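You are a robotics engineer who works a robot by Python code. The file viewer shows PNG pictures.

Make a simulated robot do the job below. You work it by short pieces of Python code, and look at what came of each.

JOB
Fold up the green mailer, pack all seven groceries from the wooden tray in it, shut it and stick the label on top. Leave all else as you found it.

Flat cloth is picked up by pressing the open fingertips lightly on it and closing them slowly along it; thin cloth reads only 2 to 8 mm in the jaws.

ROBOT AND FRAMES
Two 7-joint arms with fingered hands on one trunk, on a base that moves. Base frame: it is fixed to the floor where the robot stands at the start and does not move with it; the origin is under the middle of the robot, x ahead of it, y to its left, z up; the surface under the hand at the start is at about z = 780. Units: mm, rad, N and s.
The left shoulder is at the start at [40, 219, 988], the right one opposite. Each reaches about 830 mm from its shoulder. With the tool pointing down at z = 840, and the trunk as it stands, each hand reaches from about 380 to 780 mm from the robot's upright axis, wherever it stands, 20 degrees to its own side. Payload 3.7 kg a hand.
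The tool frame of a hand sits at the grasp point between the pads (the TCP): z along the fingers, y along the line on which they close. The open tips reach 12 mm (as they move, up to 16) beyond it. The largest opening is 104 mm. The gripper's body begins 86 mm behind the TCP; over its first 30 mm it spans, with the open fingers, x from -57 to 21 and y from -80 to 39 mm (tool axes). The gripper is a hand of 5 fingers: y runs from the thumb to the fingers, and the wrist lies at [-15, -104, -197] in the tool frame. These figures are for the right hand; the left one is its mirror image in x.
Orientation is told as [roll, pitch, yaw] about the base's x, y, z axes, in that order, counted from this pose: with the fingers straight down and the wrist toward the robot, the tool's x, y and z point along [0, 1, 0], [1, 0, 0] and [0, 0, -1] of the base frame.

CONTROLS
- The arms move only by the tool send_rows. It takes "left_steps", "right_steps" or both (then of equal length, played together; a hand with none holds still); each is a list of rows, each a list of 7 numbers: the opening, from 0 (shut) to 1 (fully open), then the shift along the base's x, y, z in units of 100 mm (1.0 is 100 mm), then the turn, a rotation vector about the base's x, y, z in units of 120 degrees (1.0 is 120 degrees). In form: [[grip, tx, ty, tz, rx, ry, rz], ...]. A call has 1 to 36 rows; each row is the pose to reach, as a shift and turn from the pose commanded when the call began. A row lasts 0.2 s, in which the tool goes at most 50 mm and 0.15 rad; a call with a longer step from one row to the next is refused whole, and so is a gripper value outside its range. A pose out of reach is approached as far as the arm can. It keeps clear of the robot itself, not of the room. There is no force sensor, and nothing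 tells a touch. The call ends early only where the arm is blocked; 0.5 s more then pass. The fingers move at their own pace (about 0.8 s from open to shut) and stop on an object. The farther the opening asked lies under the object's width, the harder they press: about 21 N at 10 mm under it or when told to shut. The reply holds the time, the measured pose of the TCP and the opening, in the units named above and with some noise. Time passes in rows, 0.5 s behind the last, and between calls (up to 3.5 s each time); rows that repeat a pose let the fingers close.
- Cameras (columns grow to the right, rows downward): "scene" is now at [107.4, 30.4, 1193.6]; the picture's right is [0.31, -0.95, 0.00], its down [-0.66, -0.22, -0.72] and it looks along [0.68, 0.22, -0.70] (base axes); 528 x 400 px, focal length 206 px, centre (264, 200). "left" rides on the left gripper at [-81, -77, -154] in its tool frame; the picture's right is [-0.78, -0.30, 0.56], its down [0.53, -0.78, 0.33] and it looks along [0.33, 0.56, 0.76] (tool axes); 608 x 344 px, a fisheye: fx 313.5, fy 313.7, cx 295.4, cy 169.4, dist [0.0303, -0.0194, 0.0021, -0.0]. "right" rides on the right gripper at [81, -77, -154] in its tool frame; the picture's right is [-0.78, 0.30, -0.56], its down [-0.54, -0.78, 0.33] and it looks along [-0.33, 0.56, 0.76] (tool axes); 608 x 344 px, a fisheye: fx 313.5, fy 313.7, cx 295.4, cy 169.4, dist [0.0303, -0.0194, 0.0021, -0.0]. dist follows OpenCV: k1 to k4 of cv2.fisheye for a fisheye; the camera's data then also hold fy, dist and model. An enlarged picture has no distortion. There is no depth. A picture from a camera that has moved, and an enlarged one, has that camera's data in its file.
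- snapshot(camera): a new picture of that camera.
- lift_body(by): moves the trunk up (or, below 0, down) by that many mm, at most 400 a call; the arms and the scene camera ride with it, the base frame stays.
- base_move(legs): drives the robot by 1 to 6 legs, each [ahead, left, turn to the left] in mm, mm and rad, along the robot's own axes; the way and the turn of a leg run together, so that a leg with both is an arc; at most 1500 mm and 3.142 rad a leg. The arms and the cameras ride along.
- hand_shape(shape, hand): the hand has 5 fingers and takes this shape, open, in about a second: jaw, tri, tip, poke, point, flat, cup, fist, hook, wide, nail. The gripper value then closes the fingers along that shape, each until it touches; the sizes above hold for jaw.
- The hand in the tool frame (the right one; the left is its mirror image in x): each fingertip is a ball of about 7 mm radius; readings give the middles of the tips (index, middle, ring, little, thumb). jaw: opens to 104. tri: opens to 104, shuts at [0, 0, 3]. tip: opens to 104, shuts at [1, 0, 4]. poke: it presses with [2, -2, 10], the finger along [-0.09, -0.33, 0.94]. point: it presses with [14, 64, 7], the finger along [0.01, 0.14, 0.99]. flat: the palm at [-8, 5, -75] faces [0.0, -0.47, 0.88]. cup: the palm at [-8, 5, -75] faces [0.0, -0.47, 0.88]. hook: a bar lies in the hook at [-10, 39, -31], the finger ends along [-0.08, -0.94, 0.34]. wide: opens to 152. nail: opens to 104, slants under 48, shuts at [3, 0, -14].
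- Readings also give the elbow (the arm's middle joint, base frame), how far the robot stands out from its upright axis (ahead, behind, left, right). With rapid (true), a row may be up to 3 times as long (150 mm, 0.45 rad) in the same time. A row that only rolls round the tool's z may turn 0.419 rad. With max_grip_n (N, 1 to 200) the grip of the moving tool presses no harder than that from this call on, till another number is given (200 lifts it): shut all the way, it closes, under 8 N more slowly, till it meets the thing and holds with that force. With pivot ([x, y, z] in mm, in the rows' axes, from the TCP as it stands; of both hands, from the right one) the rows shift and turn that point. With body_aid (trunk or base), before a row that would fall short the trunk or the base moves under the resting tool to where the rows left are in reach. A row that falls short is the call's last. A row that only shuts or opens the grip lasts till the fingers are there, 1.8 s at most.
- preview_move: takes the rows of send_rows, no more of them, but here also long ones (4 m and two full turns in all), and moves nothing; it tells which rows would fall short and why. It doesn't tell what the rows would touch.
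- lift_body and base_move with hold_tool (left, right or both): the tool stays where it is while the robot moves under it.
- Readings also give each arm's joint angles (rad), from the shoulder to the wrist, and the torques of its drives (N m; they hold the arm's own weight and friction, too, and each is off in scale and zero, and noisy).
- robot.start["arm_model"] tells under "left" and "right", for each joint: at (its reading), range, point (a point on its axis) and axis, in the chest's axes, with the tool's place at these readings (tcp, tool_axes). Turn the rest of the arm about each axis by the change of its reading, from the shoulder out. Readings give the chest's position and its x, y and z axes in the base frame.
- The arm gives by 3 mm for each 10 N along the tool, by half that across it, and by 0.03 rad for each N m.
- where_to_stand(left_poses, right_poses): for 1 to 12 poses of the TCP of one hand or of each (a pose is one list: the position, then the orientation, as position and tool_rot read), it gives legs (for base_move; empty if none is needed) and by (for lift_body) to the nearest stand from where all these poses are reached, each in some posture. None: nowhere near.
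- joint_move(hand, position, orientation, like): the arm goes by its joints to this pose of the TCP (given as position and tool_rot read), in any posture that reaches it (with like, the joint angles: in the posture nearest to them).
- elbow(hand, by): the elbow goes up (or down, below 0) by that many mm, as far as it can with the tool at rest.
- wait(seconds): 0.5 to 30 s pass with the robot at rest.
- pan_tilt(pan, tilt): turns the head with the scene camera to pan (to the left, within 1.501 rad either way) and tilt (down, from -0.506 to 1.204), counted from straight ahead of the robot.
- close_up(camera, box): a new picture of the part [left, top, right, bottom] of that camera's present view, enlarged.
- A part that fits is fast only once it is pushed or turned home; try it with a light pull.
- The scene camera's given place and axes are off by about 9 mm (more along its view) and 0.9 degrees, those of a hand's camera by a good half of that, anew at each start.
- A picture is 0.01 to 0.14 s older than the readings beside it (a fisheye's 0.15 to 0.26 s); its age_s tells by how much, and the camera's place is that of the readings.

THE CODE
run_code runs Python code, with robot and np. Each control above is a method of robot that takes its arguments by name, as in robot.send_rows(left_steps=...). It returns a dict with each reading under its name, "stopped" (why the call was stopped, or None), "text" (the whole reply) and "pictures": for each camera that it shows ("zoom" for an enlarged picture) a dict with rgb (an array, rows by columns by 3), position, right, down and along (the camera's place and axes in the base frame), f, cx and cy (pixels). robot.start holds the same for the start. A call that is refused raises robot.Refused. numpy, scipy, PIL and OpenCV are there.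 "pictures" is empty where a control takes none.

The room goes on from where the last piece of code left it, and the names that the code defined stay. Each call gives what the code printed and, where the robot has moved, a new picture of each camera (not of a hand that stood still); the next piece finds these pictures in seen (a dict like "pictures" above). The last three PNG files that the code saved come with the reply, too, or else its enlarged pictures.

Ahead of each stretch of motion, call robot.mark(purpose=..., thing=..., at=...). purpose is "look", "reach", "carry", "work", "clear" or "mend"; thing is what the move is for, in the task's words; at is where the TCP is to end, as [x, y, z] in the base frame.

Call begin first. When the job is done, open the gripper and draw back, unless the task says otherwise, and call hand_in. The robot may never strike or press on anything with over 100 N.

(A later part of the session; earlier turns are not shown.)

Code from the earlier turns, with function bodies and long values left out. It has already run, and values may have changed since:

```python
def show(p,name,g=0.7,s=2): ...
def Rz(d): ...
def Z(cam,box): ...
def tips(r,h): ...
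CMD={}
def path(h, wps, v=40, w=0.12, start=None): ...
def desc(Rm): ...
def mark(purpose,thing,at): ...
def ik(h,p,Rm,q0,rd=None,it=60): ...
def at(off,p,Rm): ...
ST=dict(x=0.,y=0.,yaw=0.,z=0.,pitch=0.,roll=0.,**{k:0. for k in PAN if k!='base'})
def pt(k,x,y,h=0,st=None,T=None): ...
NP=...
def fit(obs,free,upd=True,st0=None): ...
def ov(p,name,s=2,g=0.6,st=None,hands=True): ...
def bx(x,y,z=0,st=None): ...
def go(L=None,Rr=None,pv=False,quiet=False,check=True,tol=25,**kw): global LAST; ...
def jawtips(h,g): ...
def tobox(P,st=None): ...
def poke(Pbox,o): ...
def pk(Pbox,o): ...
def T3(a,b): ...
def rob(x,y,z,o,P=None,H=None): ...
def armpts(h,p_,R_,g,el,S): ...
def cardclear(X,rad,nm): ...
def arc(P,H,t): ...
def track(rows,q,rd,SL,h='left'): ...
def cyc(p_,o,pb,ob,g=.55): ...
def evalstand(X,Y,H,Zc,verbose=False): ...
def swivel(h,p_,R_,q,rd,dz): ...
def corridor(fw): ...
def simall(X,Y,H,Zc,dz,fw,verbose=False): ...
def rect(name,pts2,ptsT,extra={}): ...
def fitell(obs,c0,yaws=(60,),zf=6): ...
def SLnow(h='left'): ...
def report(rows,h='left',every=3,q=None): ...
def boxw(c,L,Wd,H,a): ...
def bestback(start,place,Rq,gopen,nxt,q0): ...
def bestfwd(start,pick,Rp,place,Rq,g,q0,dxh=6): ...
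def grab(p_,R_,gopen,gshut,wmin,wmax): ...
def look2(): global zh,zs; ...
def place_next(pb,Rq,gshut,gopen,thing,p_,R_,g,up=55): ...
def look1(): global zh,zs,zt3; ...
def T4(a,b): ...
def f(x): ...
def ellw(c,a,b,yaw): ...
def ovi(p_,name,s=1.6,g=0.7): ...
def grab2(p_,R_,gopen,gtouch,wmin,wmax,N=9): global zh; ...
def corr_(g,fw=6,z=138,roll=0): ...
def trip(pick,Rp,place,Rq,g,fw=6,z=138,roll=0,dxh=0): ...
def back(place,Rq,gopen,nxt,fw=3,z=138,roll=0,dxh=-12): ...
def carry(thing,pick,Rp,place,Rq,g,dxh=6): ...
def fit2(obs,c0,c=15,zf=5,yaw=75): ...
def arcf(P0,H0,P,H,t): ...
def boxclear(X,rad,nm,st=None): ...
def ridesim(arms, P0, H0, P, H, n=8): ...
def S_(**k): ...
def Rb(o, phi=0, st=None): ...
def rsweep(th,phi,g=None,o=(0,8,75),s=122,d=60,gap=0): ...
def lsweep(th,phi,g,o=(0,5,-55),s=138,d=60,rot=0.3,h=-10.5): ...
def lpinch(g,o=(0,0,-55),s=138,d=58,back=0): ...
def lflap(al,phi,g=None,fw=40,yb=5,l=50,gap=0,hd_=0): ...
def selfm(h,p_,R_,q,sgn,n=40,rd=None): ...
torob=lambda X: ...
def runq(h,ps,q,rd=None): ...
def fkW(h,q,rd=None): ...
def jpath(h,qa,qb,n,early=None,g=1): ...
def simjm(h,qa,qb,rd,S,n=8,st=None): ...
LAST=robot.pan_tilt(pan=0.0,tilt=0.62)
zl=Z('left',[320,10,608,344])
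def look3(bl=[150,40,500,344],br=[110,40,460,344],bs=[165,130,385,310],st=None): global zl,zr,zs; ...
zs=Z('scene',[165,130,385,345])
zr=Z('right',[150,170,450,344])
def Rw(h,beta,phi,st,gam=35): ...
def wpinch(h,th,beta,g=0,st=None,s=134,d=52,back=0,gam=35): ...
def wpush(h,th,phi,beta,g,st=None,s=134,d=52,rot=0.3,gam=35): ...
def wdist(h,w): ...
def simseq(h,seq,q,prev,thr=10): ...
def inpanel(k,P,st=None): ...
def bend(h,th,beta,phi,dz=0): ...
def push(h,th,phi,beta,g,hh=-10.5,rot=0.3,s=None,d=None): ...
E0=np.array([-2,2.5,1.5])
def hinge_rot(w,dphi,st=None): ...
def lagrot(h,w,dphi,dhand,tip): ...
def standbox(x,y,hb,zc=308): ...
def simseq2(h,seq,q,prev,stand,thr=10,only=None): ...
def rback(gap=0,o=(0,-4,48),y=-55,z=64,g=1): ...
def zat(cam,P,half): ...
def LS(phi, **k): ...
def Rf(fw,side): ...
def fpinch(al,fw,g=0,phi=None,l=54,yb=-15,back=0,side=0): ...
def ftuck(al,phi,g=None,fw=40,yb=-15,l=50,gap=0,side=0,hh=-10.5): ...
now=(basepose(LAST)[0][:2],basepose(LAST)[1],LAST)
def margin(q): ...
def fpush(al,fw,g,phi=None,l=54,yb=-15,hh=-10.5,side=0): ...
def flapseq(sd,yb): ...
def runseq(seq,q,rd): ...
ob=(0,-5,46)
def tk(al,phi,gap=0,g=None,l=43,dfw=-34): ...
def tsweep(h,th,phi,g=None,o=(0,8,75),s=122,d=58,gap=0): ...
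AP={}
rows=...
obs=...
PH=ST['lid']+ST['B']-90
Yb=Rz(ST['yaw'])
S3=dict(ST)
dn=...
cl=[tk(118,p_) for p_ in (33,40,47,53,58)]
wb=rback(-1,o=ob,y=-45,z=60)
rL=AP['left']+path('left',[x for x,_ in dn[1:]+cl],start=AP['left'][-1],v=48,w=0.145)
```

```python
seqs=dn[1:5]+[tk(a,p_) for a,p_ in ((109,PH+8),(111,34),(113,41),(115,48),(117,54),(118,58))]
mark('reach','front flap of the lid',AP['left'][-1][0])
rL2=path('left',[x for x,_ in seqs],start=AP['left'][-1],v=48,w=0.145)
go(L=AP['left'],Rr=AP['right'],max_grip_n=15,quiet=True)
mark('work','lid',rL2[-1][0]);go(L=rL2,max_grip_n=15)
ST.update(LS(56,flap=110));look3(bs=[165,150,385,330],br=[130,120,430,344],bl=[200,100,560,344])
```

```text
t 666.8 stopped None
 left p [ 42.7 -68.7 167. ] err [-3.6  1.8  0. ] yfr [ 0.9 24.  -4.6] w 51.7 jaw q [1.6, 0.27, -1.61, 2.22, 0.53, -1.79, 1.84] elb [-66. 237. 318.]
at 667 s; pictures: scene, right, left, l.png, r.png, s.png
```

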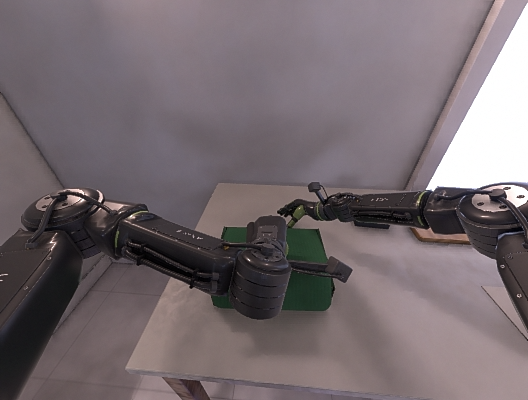

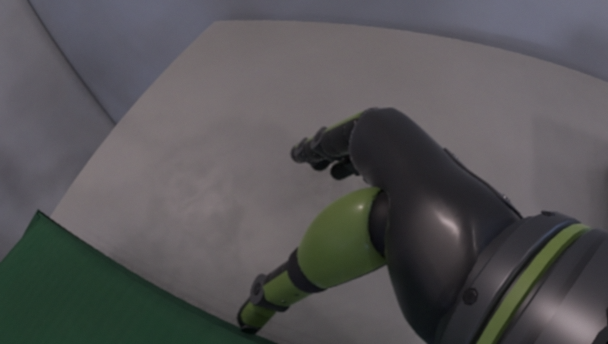

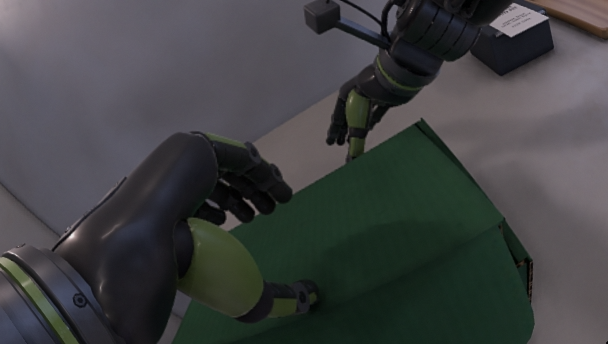

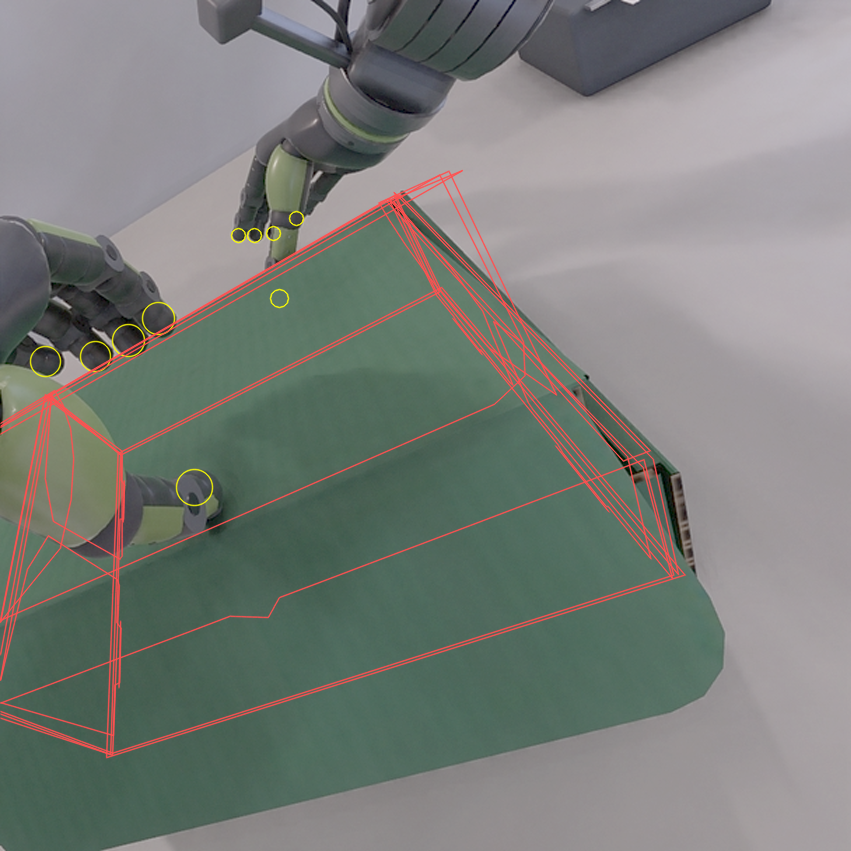

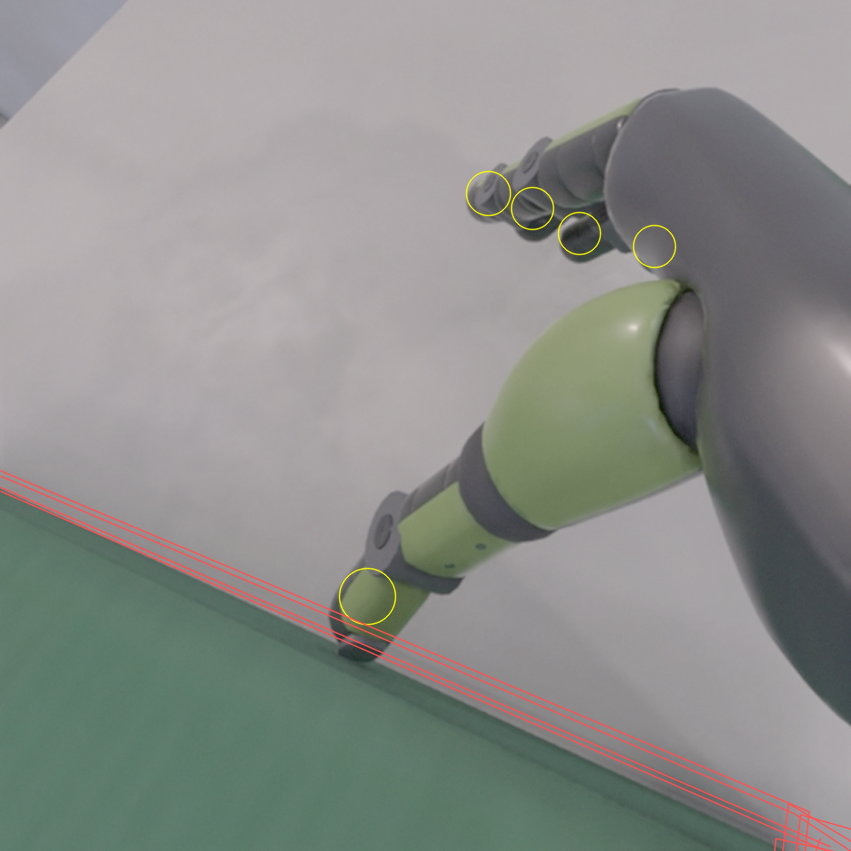

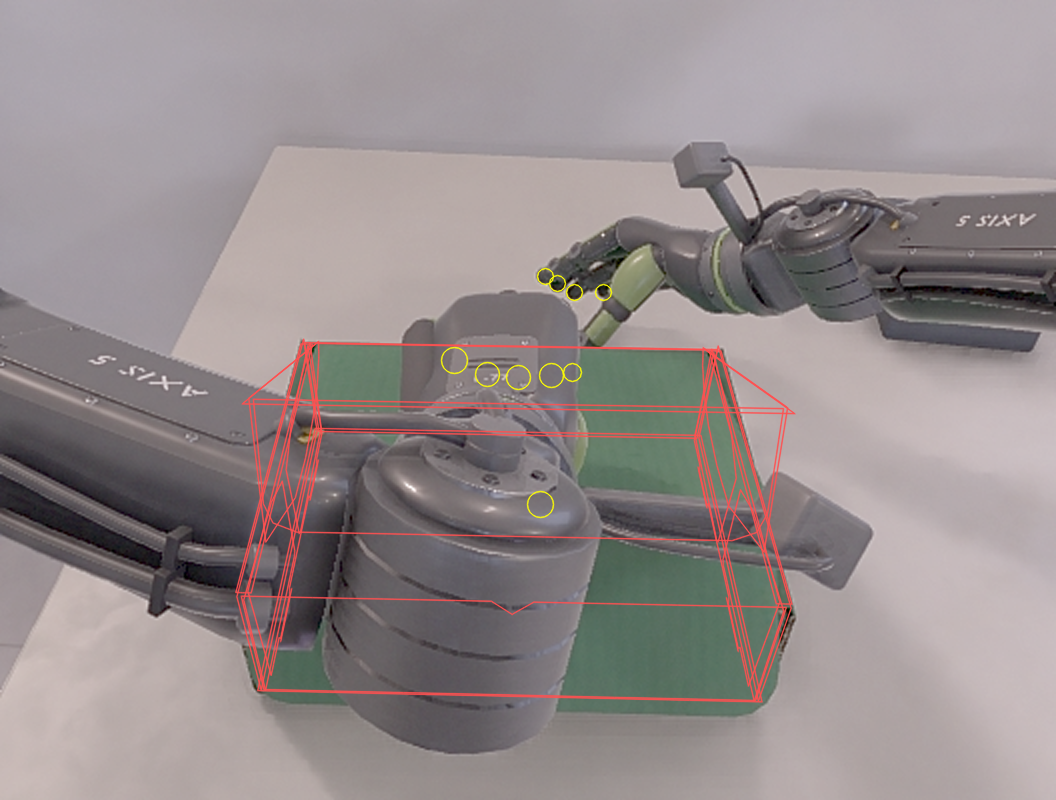

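```python
obs=[(zs,2,{'FRc':(760,701),'FWr':(786,607),'flapL2':(285,703),'flapR2':(738,715),'lidLc':(318,344),'lidRc':(704,350)}),(zl,1.4,{'lidRf':(583,381),'FWr':(672,473),'flapR2':(680,710),'lidRc':(394,200)})]
ST.update(LS(76,flap=48));fit(obs,['x','y','lid','flap']);ov(zl,'l.png',s=1.4,g=0.5);Yb=Rz(ST['yaw'])
print(tobox(tips(LAST,'left')).round(1).tolist(),(inpanel('lid',tips(LAST,'left'))-[192.5,0,1.5]).round(1).tolist())
def two(al,phi,l=55,s=148,yb=-12,side=-5,gap=0,hh=-10.5):
    # thumb on the flap, middle fingertip on the lid
    st=LS(phi,flap=al,wL=90,wR=90);A=pt('flap',378+l,yb,hh,st);B=pt('lid',192.5+s,yb,-10.5-gap,st);d=Rz(st['yaw']).T@(B-A)
    fw=np.degrees(np.arctan2(d[2],d[0]));g=float(np.clip((np.hypot(d[0],d[2])-15)/104,0,1));tp=jawtips('left',g)
    fw+=np.degrees(np.arctan2(tp[1][2]-tp[4][2],tp[1][1]-tp[4][1]));R_=Rf(fw,side)
    return [at(tp[4],A,R_)-E0*[1,1,0],R_,g],st
up=[two(60,66,l=30,gap=22,s=140),two(52,58,l=48,gap=6),two(44,54)]
dn=[two(a,54) for a in (58,70,82,93,103,111,117)]
cl=[two(118,58),two(118,62),two(118,66),two(117,69.5)]
simseq2('left',up+dn+cl,LAST['left_joint angles'],CMD['left'],now,thr=14);print([round(desc(Rz(-ST['yaw'])@x[1])[1]) for x,_ in up+dn+cl])
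go(L=path('left',[x for x,_ in up+dn+cl],v=48,w=0.145),pv=True);
```

```text
{'x': 89.3, 'y': -54.7, 'lid': 75.6, 'flap': 57.9} res {'FRc': 2.0, 'FWr': 10.6, 'flapL2': 1.1, 'flapR2': 12.4, 'lidLc': 0.5, 'lidRc': 6.9, 'lidRf': 0.2}
[[-16.8, -18.4, 178.2], [-16.0, -0.9, 175.8], [-16.7, 15.4, 177.8], [-18.4, 33.0, 189.6], [-78.3, -11.5, 150.6]] [[125.8, -18.4, -58.1], [124.6, -0.9, -55.9], [125.7, 15.4, -57.7], [129.8, 33.0, -68.9], [180.3, -11.5, -18.4]]
64 60 [-62. -15. 174.] 0.68 D 322 wr [274.   2. 337.] [ 1.6  0.3 -1.5  2.2  0.7 -1.8  1.8] 0.0 [-141.  302.  323.] 490 ['flap:th10=-1']
56 52 [-65. -15. 189.] 0.7 D 357 wr [311.   1. 382.] [ 1.6  0.3 -1.4  2.   1.  -1.7  1.7] 0.0 [-142.  305.  331.] 490 ['lid:f0_8=8', 'lid:f1_8=6', 'lid:f2_8=9', 'flap:th10=-1']
52 44 [-63. -15. 201.] 0.75 D 394 wr [350.   1. 410.] [ 1.6  0.3 -1.3  1.9  1.2 -1.7  1.5] 0.0 [-142.  301.  334.] 490 ['lid:f0_8=2', 'lid:f1_8=0', 'lid:f2_8=3', 'flap:th10=-1']
52 58 [-63. -15. 194.] 0.72 D 366 wr [321.   1. 391.] [ 1.6  0.3 -1.4  2.   1.1 -1.7  1.6] 0.0 [-143.  305.  334.] 490 ['lid:f0_8=2', 'lid:f1_8=1', 'lid:f2_8=3', 'flap:th10=-1']
52 70 [-62. -15. 189.] 0.69 D 345 wr [298.   2. 371.] [ 1.6  0.3 -1.4  2.1  0.9 -1.7  1.7] 0.0 [-143.  305.  333.] 490 ['lid:f0_8=1', 'lid:f1_8=1', 'lid:f2_8=3', 'lid:f3_8=14', 'flap:th10=-1']
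52 82 [-59. -14. 184.] 0.65 D 326 wr [279.   2. 348.] [ 1.6  0.3 -1.5  2.2  0.8 -1.8  1.8] 0.0 [-142.  303.  331.] 490 ['lid:f0_8=1', 'lid:f1_8=1', 'lid:f2_8=3', 'lid:f3_8=12', 'flap:th10=-2']
52 93 [-56. -14. 180.] 0.6 D 313 wr [263.   2. 325.] [ 1.6  0.3 -1.6  2.2  0.6 -1.8  1.8] 0.0 [-141.  299.  329.] 490 ['lid:f0_8=1', 'lid:f1_8=1', 'lid:f2_8=2', 'lid:f3_8=10', 'flap:th10=-2']
52 103 [-52. -14. 177.] 0.56 D 304 wr [251.   3. 302.] [ 1.6  0.3 -1.6  2.2  0.5 -1.8  1.9] 0.0 [-140.  294.  326.] 490 ['lid:f0_8=1', 'lid:f1_8=1', 'lid:f2_8=2', 'lid:f3_8=9', 'flap:th10=-2']
52 111 [-49. -14. 175.] 0.52 D 300 wr [244.   3. 283.] [ 1.6  0.2 -1.7  2.3  0.4 -1.9  1.9] 0.0 [-139.  289.  324.] 489 ['lid:f0_8=1', 'lid:f1_8=1', 'lid:f2_8=2', 'lid:f3_8=8', 'flap:th10=-2']
52 117 [-47. -14. 173.] 0.48 D 299 wr [239.   3. 267.] [ 1.6  0.2 -1.8  2.3  0.3 -1.9  1.9] 0.0 [-138.  284.  323.] 488 ['lid:f0_8=1', 'lid:f1_8=1', 'lid:f2_8=2', 'lid:f3_8=7', 'flap:f3_6=13', 'flap:th10=-2']
56 118 [-51. -14. 163.] 0.48 D 296 wr [227.   3. 240.] [ 1.6  0.2 -1.9  2.3  0.1 -1.9  2. ] 0.0 [-136.  274.  314.] 486 ['lid:f0_8=1', 'lid:f1_8=1', 'lid:f2_8=2', 'lid:f3_8=6', 'flap:f3_6=13', 'flap:th10=-2']
60 118 [-56. -14. 153.] 0.48 D 297 wr [218.   3. 215.] [ 1.6  0.1 -2.   2.3  0.1 -2.   2. ] 0.027 [-134.  261.  310.] 485 ['lid:f0_8=1', 'lid:f1_8=1', 'lid:f2_8=2', 'lid:f3_8=6', 'flap:f3_6=13', 'flap:th10=-2']
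64 118 [-59. -14. 142.] 0.48 D 302 wr [210.   3. 190.] [ 1.4  0.2 -2.   2.3 -0.2 -2.   1.9] 0.082 [-138.  265.  267.] 483 ['lid:f0_8=1', 'lid:f1_8=1', 'lid:f2_8=2', 'lid:f3_8=6', 'flap:f3_6=13', 'flap:th10=-2']
67 117 [-62. -14. 132.] 0.48 D 308 wr [205.   3. 169.] [ 1.2  0.2 -1.9  2.2 -0.5 -2.   1.7] 0.007 [-160.  284.  195.] 482 ['F:th9=8', 'lid:f0_8=0', 'lid:f1_8=1', 'lid:f2_8=2', 'lid:f3_8=6', 'flap:f3_6=13', 'flap:th10=-2']
[14, 1, -9, -1, 7, 14, 21, 27, 33, 37, 42, 46, 50, 52]
18 rows every row is in reach
at 667 s; pictures: scene, l.png
```

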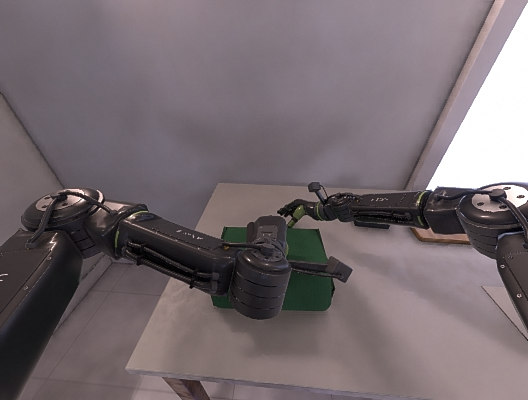

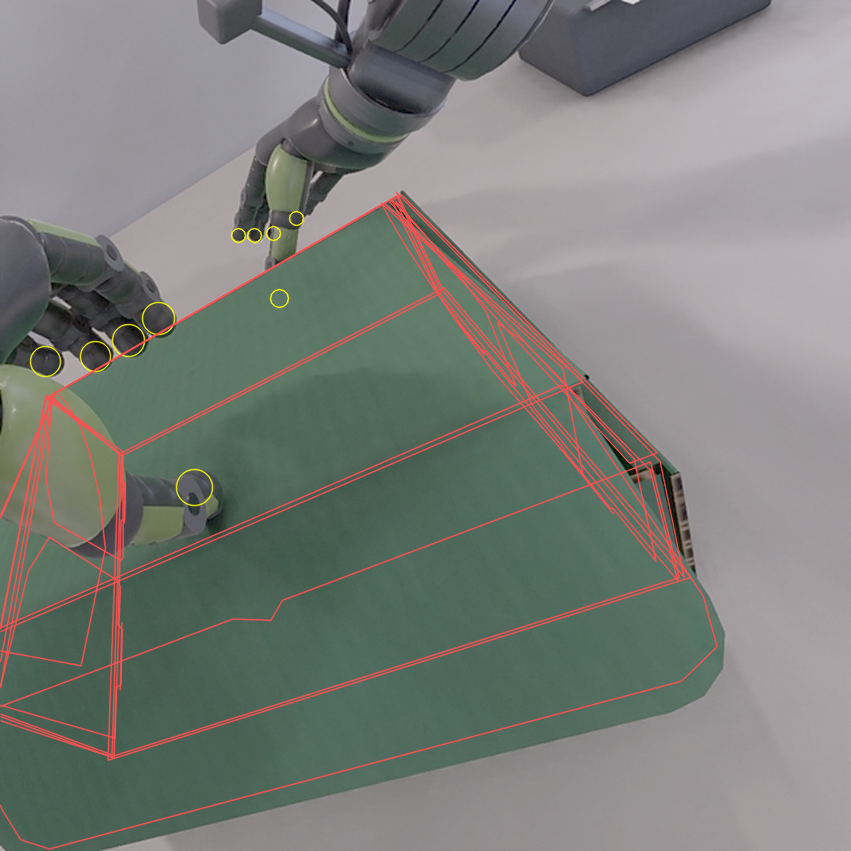

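```python
k2=dict(s=134)
up=[two(62,70,l=26,gap=30,hh=-16,**k2),two(54,62,l=48,gap=10,hh=-16,**k2),two(46,58,l=66,hh=-16,**k2)]
dn=[two(a,58,l=l_,hh=hh,**k2) for a,l_,hh in ((58,67,-14),(69,65,-13.5),(80,62,-13),(91,59,-12.5),(101,56,-12),(110,54,-11.5),(117,52,-11))]
cl=[two(118,p_,l=52,hh=-11,**k2) for p_ in (62,66,70)]
simseq2('left',up+dn+cl,LAST['left_joint angles'],CMD['left'],now,thr=14)
rL=path('left',[x for x,_ in up+dn[:4]],v=48,w=0.145)
mark('mend','front flap of the lid',rL[-1][0]);go(L=rL,max_grip_n=15)
ST.update(LS(58,flap=88));look3(bs=[165,150,385,330],br=[0,120,330,344],bl=[200,100,560,344])
```

```text
68 62 [-63. -15. 168.] 0.76 D 316 wr [267.   2. 325.] [ 1.6  0.3 -1.5  2.2  0.7 -1.8  1.8] 0.0 [-141.  301.  320.] 490 ['flap:th10=4']
60 54 [-65. -15. 178.] 0.85 D 356 wr [312.   1. 371.] [ 1.6  0.3 -1.4  2.   1.  -1.7  1.7] 0.0 [-142.  306.  324.] 488 ['lid:f0_8=12', 'lid:f1_8=10', 'lid:f2_8=13', 'flap:th10=4']
56 46 [-70. -15. 186.] 0.98 D 381 wr [339.   1. 394.] [ 1.6  0.3 -1.3  1.9  1.2 -1.7  1.6] 0.0 [-142.  303.  326.] 488 ['lid:f0_8=2', 'lid:f1_8=0', 'lid:f2_8=3', 'flap:th10=5']
56 58 [-70. -15. 178.] 0.95 D 355 wr [312.   1. 373.] [ 1.6  0.3 -1.4  2.   1.  -1.7  1.7] 0.0 [-142.  305.  325.] 488 ['lid:f0_8=2', 'lid:f1_8=0', 'lid:f2_8=3', 'flap:th10=2']
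56 69 [-67. -15. 172.] 0.89 D 340 wr [295.   2. 355.] [ 1.6  0.3 -1.4  2.1  0.9 -1.7  1.7] 0.0 [-142.  305.  323.] 488 ['lid:f0_8=1', 'lid:f1_8=0', 'lid:f2_8=3', 'flap:th10=2']
56 80 [-62. -15. 168.] 0.82 D 328 wr [282.   2. 338.] [ 1.6  0.3 -1.5  2.2  0.8 -1.7  1.8] 0.0 [-142.  304.  321.] 488 ['lid:f0_8=1', 'lid:f1_8=0', 'lid:f2_8=3', 'lid:f3_8=14', 'flap:th10=1']
56 91 [-58. -15. 165.] 0.74 D 319 wr [272.   2. 321.] [ 1.6  0.3 -1.6  2.2  0.7 -1.8  1.8] 0.0 [-141.  302.  320.] 488 ['lid:f0_8=1', 'lid:f1_8=1', 'lid:f2_8=3', 'lid:f3_8=12', 'flap:th10=0']
56 101 [-53. -15. 163.] 0.66 D 314 wr [265.   2. 307.] [ 1.6  0.3 -1.6  2.2  0.6 -1.8  1.8] 0.0 [-141.  300.  318.] 487 ['lid:f0_8=1', 'lid:f1_8=1', 'lid:f2_8=2', 'lid:f3_8=11', 'flap:th10=-1']
56 110 [-49. -14. 162.] 0.59 D 311 wr [260.   2. 294.] [ 1.6  0.3 -1.7  2.2  0.5 -1.8  1.9] 0.0 [-140.  297.  317.] 487 ['lid:f0_8=1', 'lid:f1_8=1', 'lid:f2_8=2', 'lid:f3_8=10', 'flap:th10=-1']
56 117 [-45. -14. 161.] 0.53 D 310 wr [258.   2. 286.] [ 1.6  0.3 -1.7  2.2  0.4 -1.8  1.9] 0.0 [-140.  296.  316.] 486 ['lid:f0_8=1', 'lid:f1_8=1', 'lid:f2_8=2', 'lid:f3_8=10', 'flap:th10=-2']
60 118 [-49. -14. 151.] 0.52 D 304 wr [244.   3. 261.] [ 1.6  0.2 -1.8  2.2  0.3 -1.8  1.9] 0.0 [-138.  288.  308.] 485 ['lid:f0_8=1', 'lid:f1_8=1', 'lid:f2_8=2', 'lid:f3_8=9', 'flap:th10=-2']
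64 118 [-53. -14. 141.] 0.52 D 301 wr [234.   3. 237.] [ 1.5  0.2 -1.8  2.3  0.2 -1.9  2. ] 0.0 [-137.  280.  300.] 484 ['lid:f0_8=1', 'lid:f1_8=0', 'lid:f2_8=2', 'lid:f3_8=9', 'flap:th10=-2']
68 118 [-55. -14. 131.] 0.52 D 303 wr [225.   3. 212.] [ 1.5  0.2 -1.9  2.2  0.1 -1.9  2. ] 0.0 [-136.  271.  292.] 483 ['F:th9=12', 'lid:f0_8=1', 'lid:f1_8=0', 'lid:f2_8=2', 'lid:f3_8=9', 'flap:th10=-2']
t 669.0 stopped None
 left p [ 28.7 -70.3 165.7] err [-3.9  2.   1.1] yfr [ 1.  17.  -4.7] w 92.0 jaw q [1.61, 0.28, -1.54, 2.2, 0.69, -1.78, 1.81] elb [-68. 242. 318.]
at 670 s; pictures: scene, left, l.png, r.png, s.png
```

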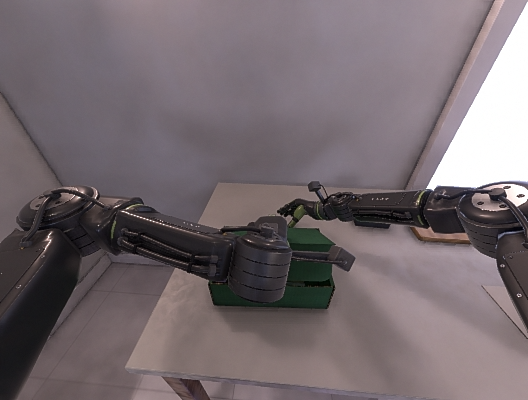

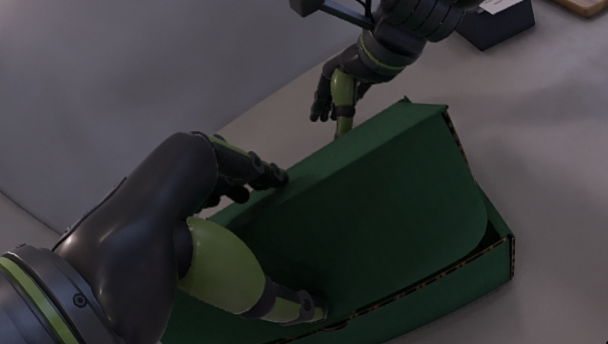

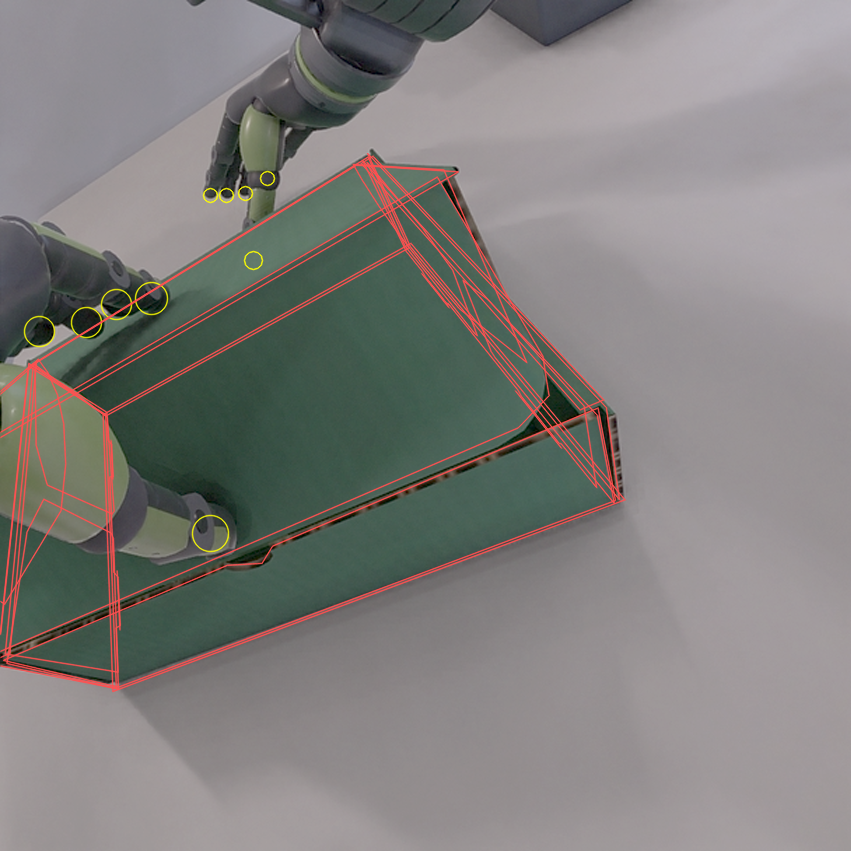

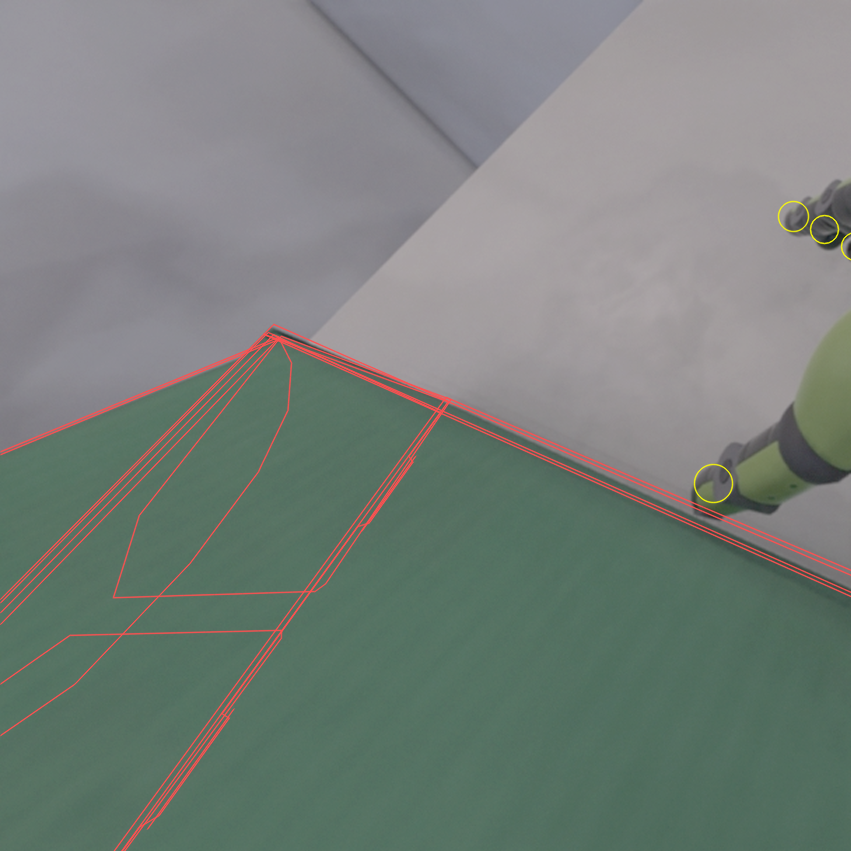

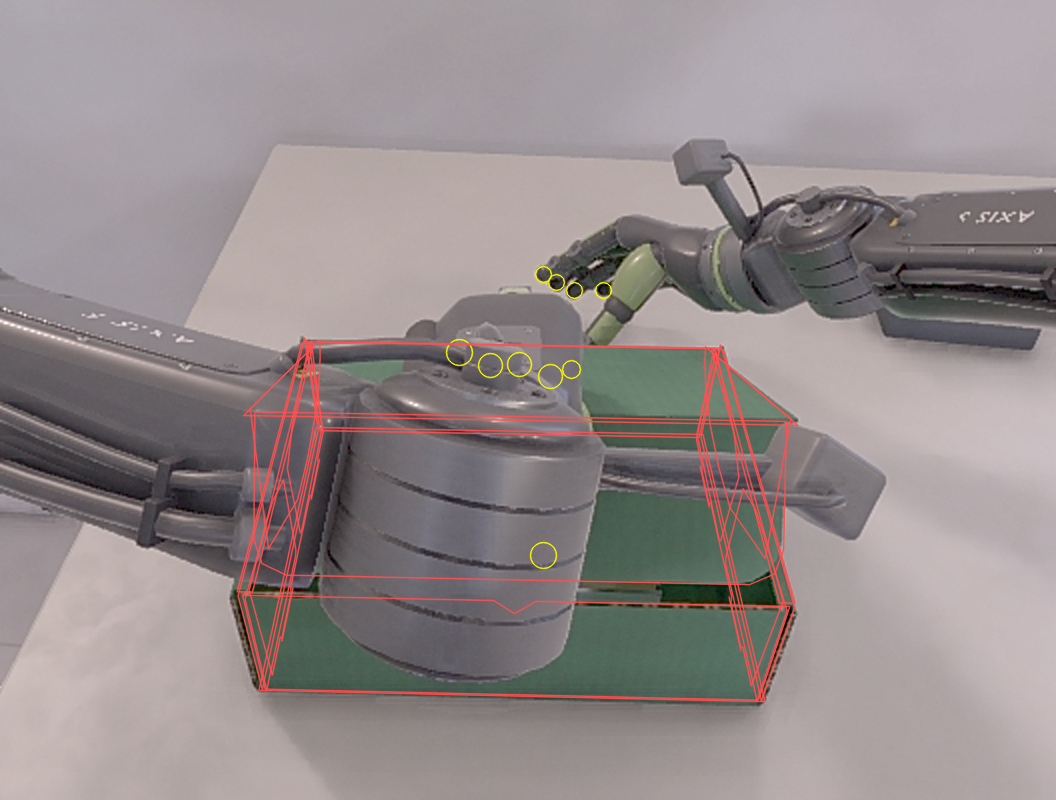

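```python
rL=path('left',[x for x,_ in dn[4:]+cl[:1]],v=48,w=0.145)
mark('work','lid',cl[-1][0][0]);go(L=rL,max_grip_n=22)
ST.update(LS(62,flap=111));look3(bs=[165,150,385,330],br=[0,120,330,344],bl=[200,100,560,344])
print(tobox(tips(LAST,'left')).round(1).tolist())
```

```text
t 671.1 stopped None
 left p [ 39.5 -70.6 151.7] err [-1.6  1.2  0.3] yfr [-0.  32.4 -4.3] w 92.5 jaw q [1.58, 0.23, -1.74, 2.26, 0.32, -1.86, 1.92] elb [-65. 229. 303.]
[[-9.4, -19.0, 171.4], [-3.4, -2.2, 175.5], [-7.2, 13.3, 177.0], [-13.7, 29.7, 187.8], [-88.3, -13.1, 122.1]]
at 672 s; pictures: scene, left, l.png, r.png, s.png
```

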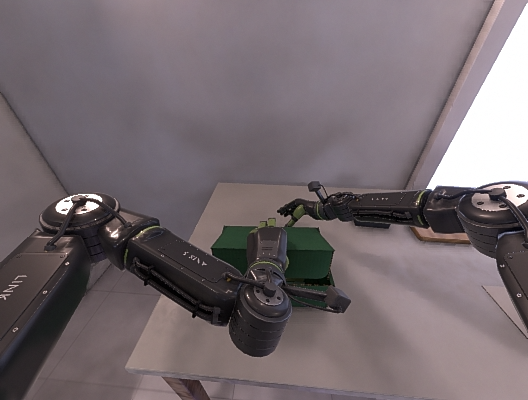

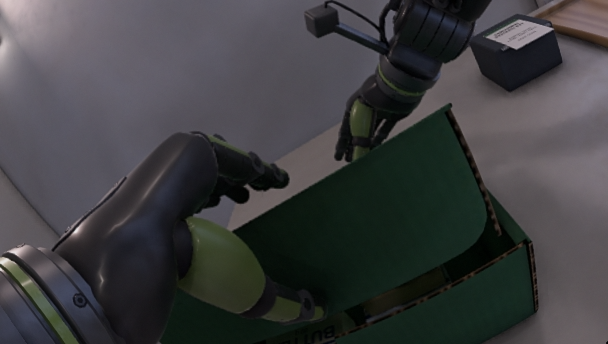

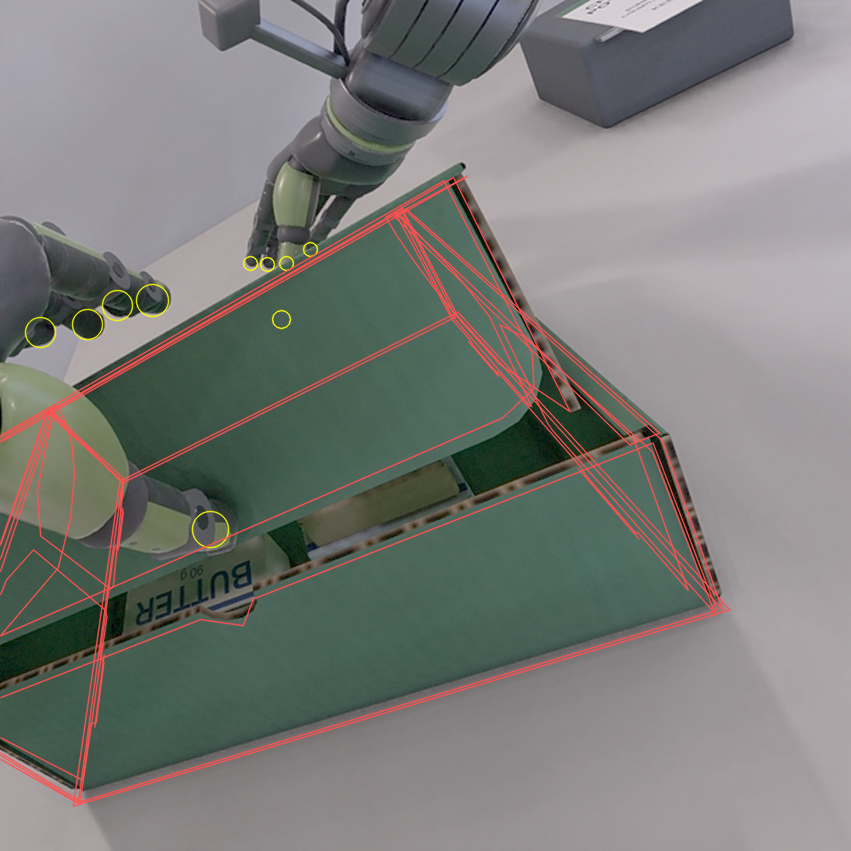

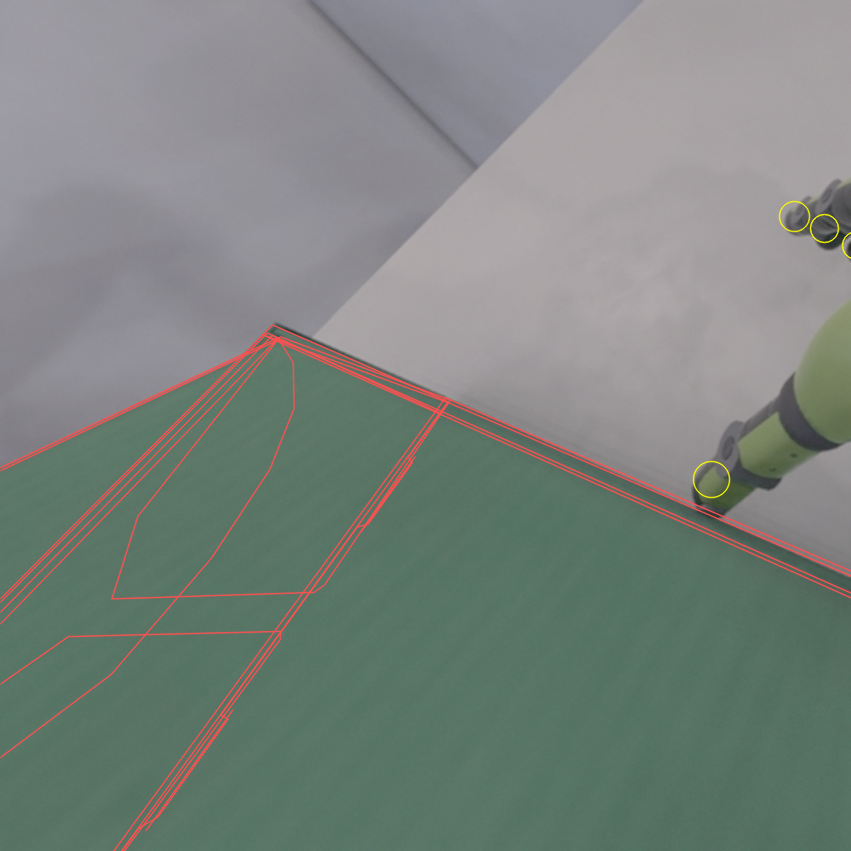

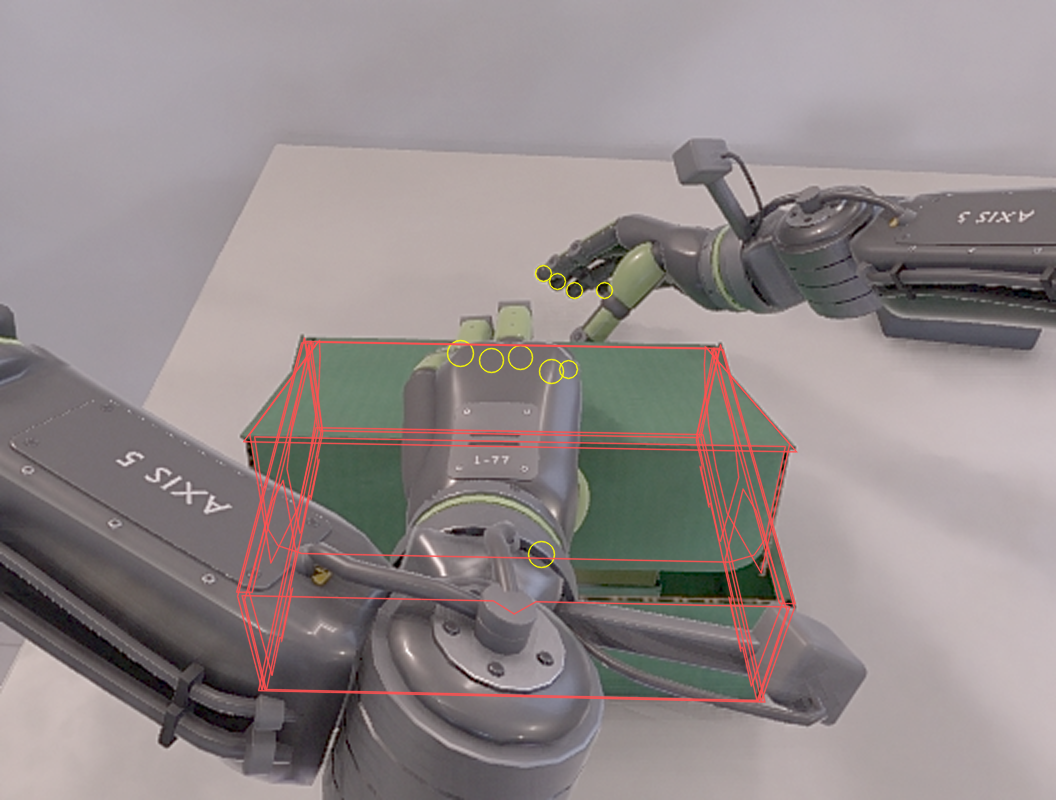

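```python
print(LAST['left_fingertips'],jawtips('left',0.88).round(1).tolist())
z5=Z('left',[400,150,560,310]);show(z5,'r.png',g=0.45,s=1.3)
obs=[(zs,2,{'FRc':(764,696),'lidLf':(243,436),'lidRf':(794,447),'lidLc':(314,343),'lidRc':(708,349)}),(zl,1.4,{'lidRf':(460,172),'notchR':(254,590),'FLc':(83,789),'wR2':(573,411)})]
fit(obs,['x','y','lid']);ov(zl,'l.png',s=1.4,g=0.5)
print((inpanel('flap',tips(LAST,'left')[4])-[378,0,1.5]).round(1),(inpanel('lid',tips(LAST,'left'))-[192.5,0,1.5]).round(1).tolist(),tobox(pt('flap',457.5,0,-3)),tobox(pt('F',-189.2,20,0)))
```

```text
[[-5.0, 45.3, 5.8], [11.7, 52.5, 4.0], [26.8, 50.0, -0.7], [42.0, 50.2, -14.7], [0.3, -47.7, 4.8]] [[-5.4, 51.9, 3.2], [10.6, 53.1, 4.0], [27.5, 52.7, -0.8], [42.3, 51.7, -18.7], [0.2, -53.3, 2.6]]
{'x': 92.0, 'y': -55.3, 'lid': 59.5} res {'FRc': 3.1, 'lidLf': 1.6, 'lidRf': 1.5, 'lidLc': 4.3, 'lidRc': 2.5, 'notchR': 0.0, 'FLc': 5.5, 'wR2': 3.8}
[ 62.5 -12.4 -14.1] [[129.8, -18.2, -17.1], [126.4, -1.5, -23.6], [130.5, 14.0, -23.1], [141.2, 30.4, -29.6], [176.3, -12.4, 63.4]] [-80.6   0.  103.7] [-95.4  20.   92.2]
at 674 s; pictures: r.png, l.png
```

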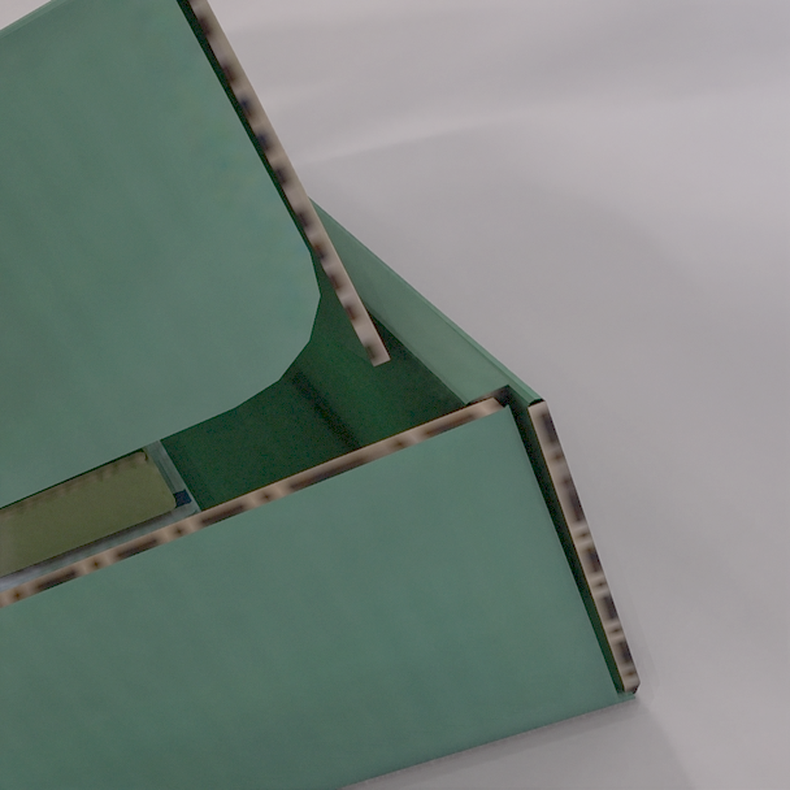

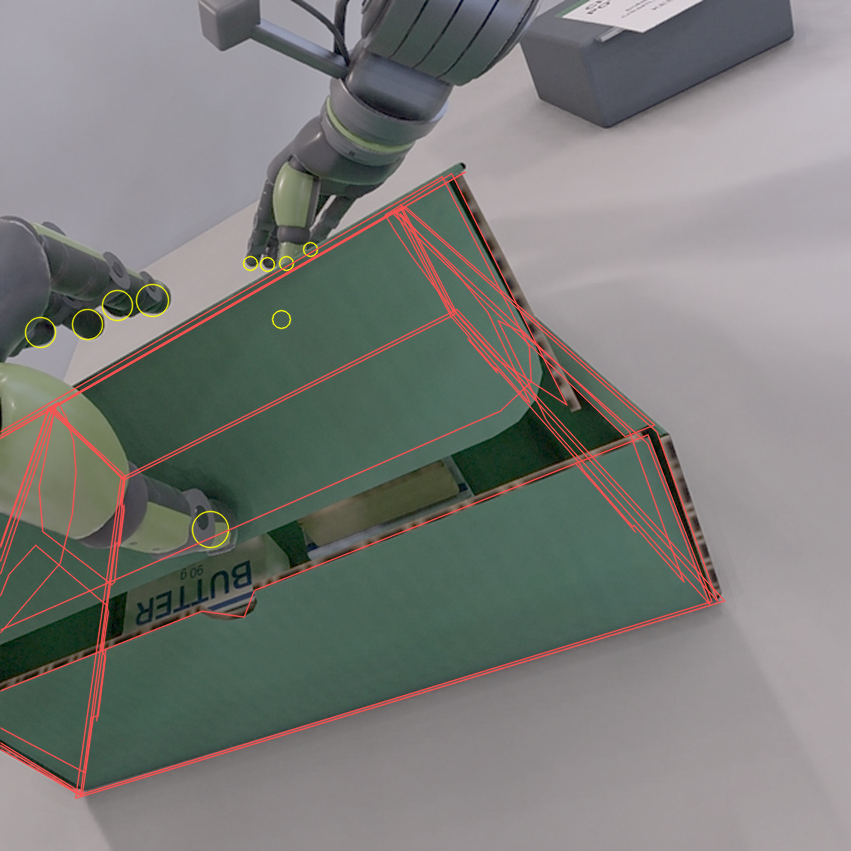

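```python
TPS=np.array(LAST['left_fingertips']);TPS[4]=[0.3,-47.5,4.0];TPS[0]=[-5,45.5,5.0]
def entry(T,phi,g,tp,side=-5,hgt=9.5):
    st=LS(phi,flap=100,wL=90,wR=90);best=None
    for fw in np.arange(-25,50,0.25):
        R_=Rf(fw,side);p_=at(tp[4],bx(T[0],-12.5,T[1]),R_);hh=-(inpanel('lid',p_+tp[:3]@R_.T,st)[:,2]-1.5).max()
        if best is None or abs(hh-hgt)<best[0]: best=(abs(hh-hgt),p_,R_,fw)
    return [best[1]-E0*[1,1,0],best[2],g],st
g0=CMD['left'][2]
en=[entry((-90.5,118),63,g0,TPS),entry((-91,110),65.5,g0,TPS),entry((-92,105),68.5,g0,TPS),entry((-94,104),72,g0,TPS)]
for x,st in en: print(tobox(x[0]).round(1),desc(Rz(-ST['yaw'])@x[1]).round(),(inpanel('lid',x[0]+E0*[1,1,0]+TPS@x[1].T,st)-[192.5,0,1.5]).round().tolist())
rL=path('left',[x for x,_ in en],v=48,w=0.145);go(L=rL,max_grip_n=22)
ST.update(LS(71,flap=102));look3(bs=[165,150,385,330],br=[0,120,330,344],bl=[200,100,560,344])
```

```text
[-47.4 -15.1 141.9] [-2. 25. -5.] [[118.0, -18.0, -9.0], [113.0, -1.0, -15.0], [117.0, 14.0, -15.0], [127.0, 31.0, -23.0], [175.0, -12.0, 64.0]]
[-49.  -15.1 135.7] [-2. 28. -4.] [[117.0, -18.0, -10.0], [113.0, -1.0, -15.0], [117.0, 14.0, -15.0], [127.0, 31.0, -23.0], [175.0, -13.0, 64.0]]
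[-49.5 -15.1 130. ] [-2. 27. -4.] [[115.0, -18.0, -10.0], [110.0, -1.0, -15.0], [114.0, 14.0, -15.0], [123.0, 31.0, -23.0], [177.0, -12.0, 59.0]]
[-49.7 -15.1 125.7] [-2. 22. -5.] [[111.0, -18.0, -10.0], [105.0, -1.0, -14.0], [109.0, 14.0, -15.0], [117.0, 31.0, -25.0], [182.0, -12.0, 50.0]]
t 677.5 stopped None
 left p [ 41.7 -71.3 127.8] err [-1.5  1.7  2.1] yfr [ 0.7 22.6 -4.5] w 92.5 jaw q [1.55, 0.26, -1.69, 2.2, 0.47, -1.75, 1.87] elb [-67. 242. 297.]
at 678 s; pictures: scene, left, l.png, r.png, s.png
```

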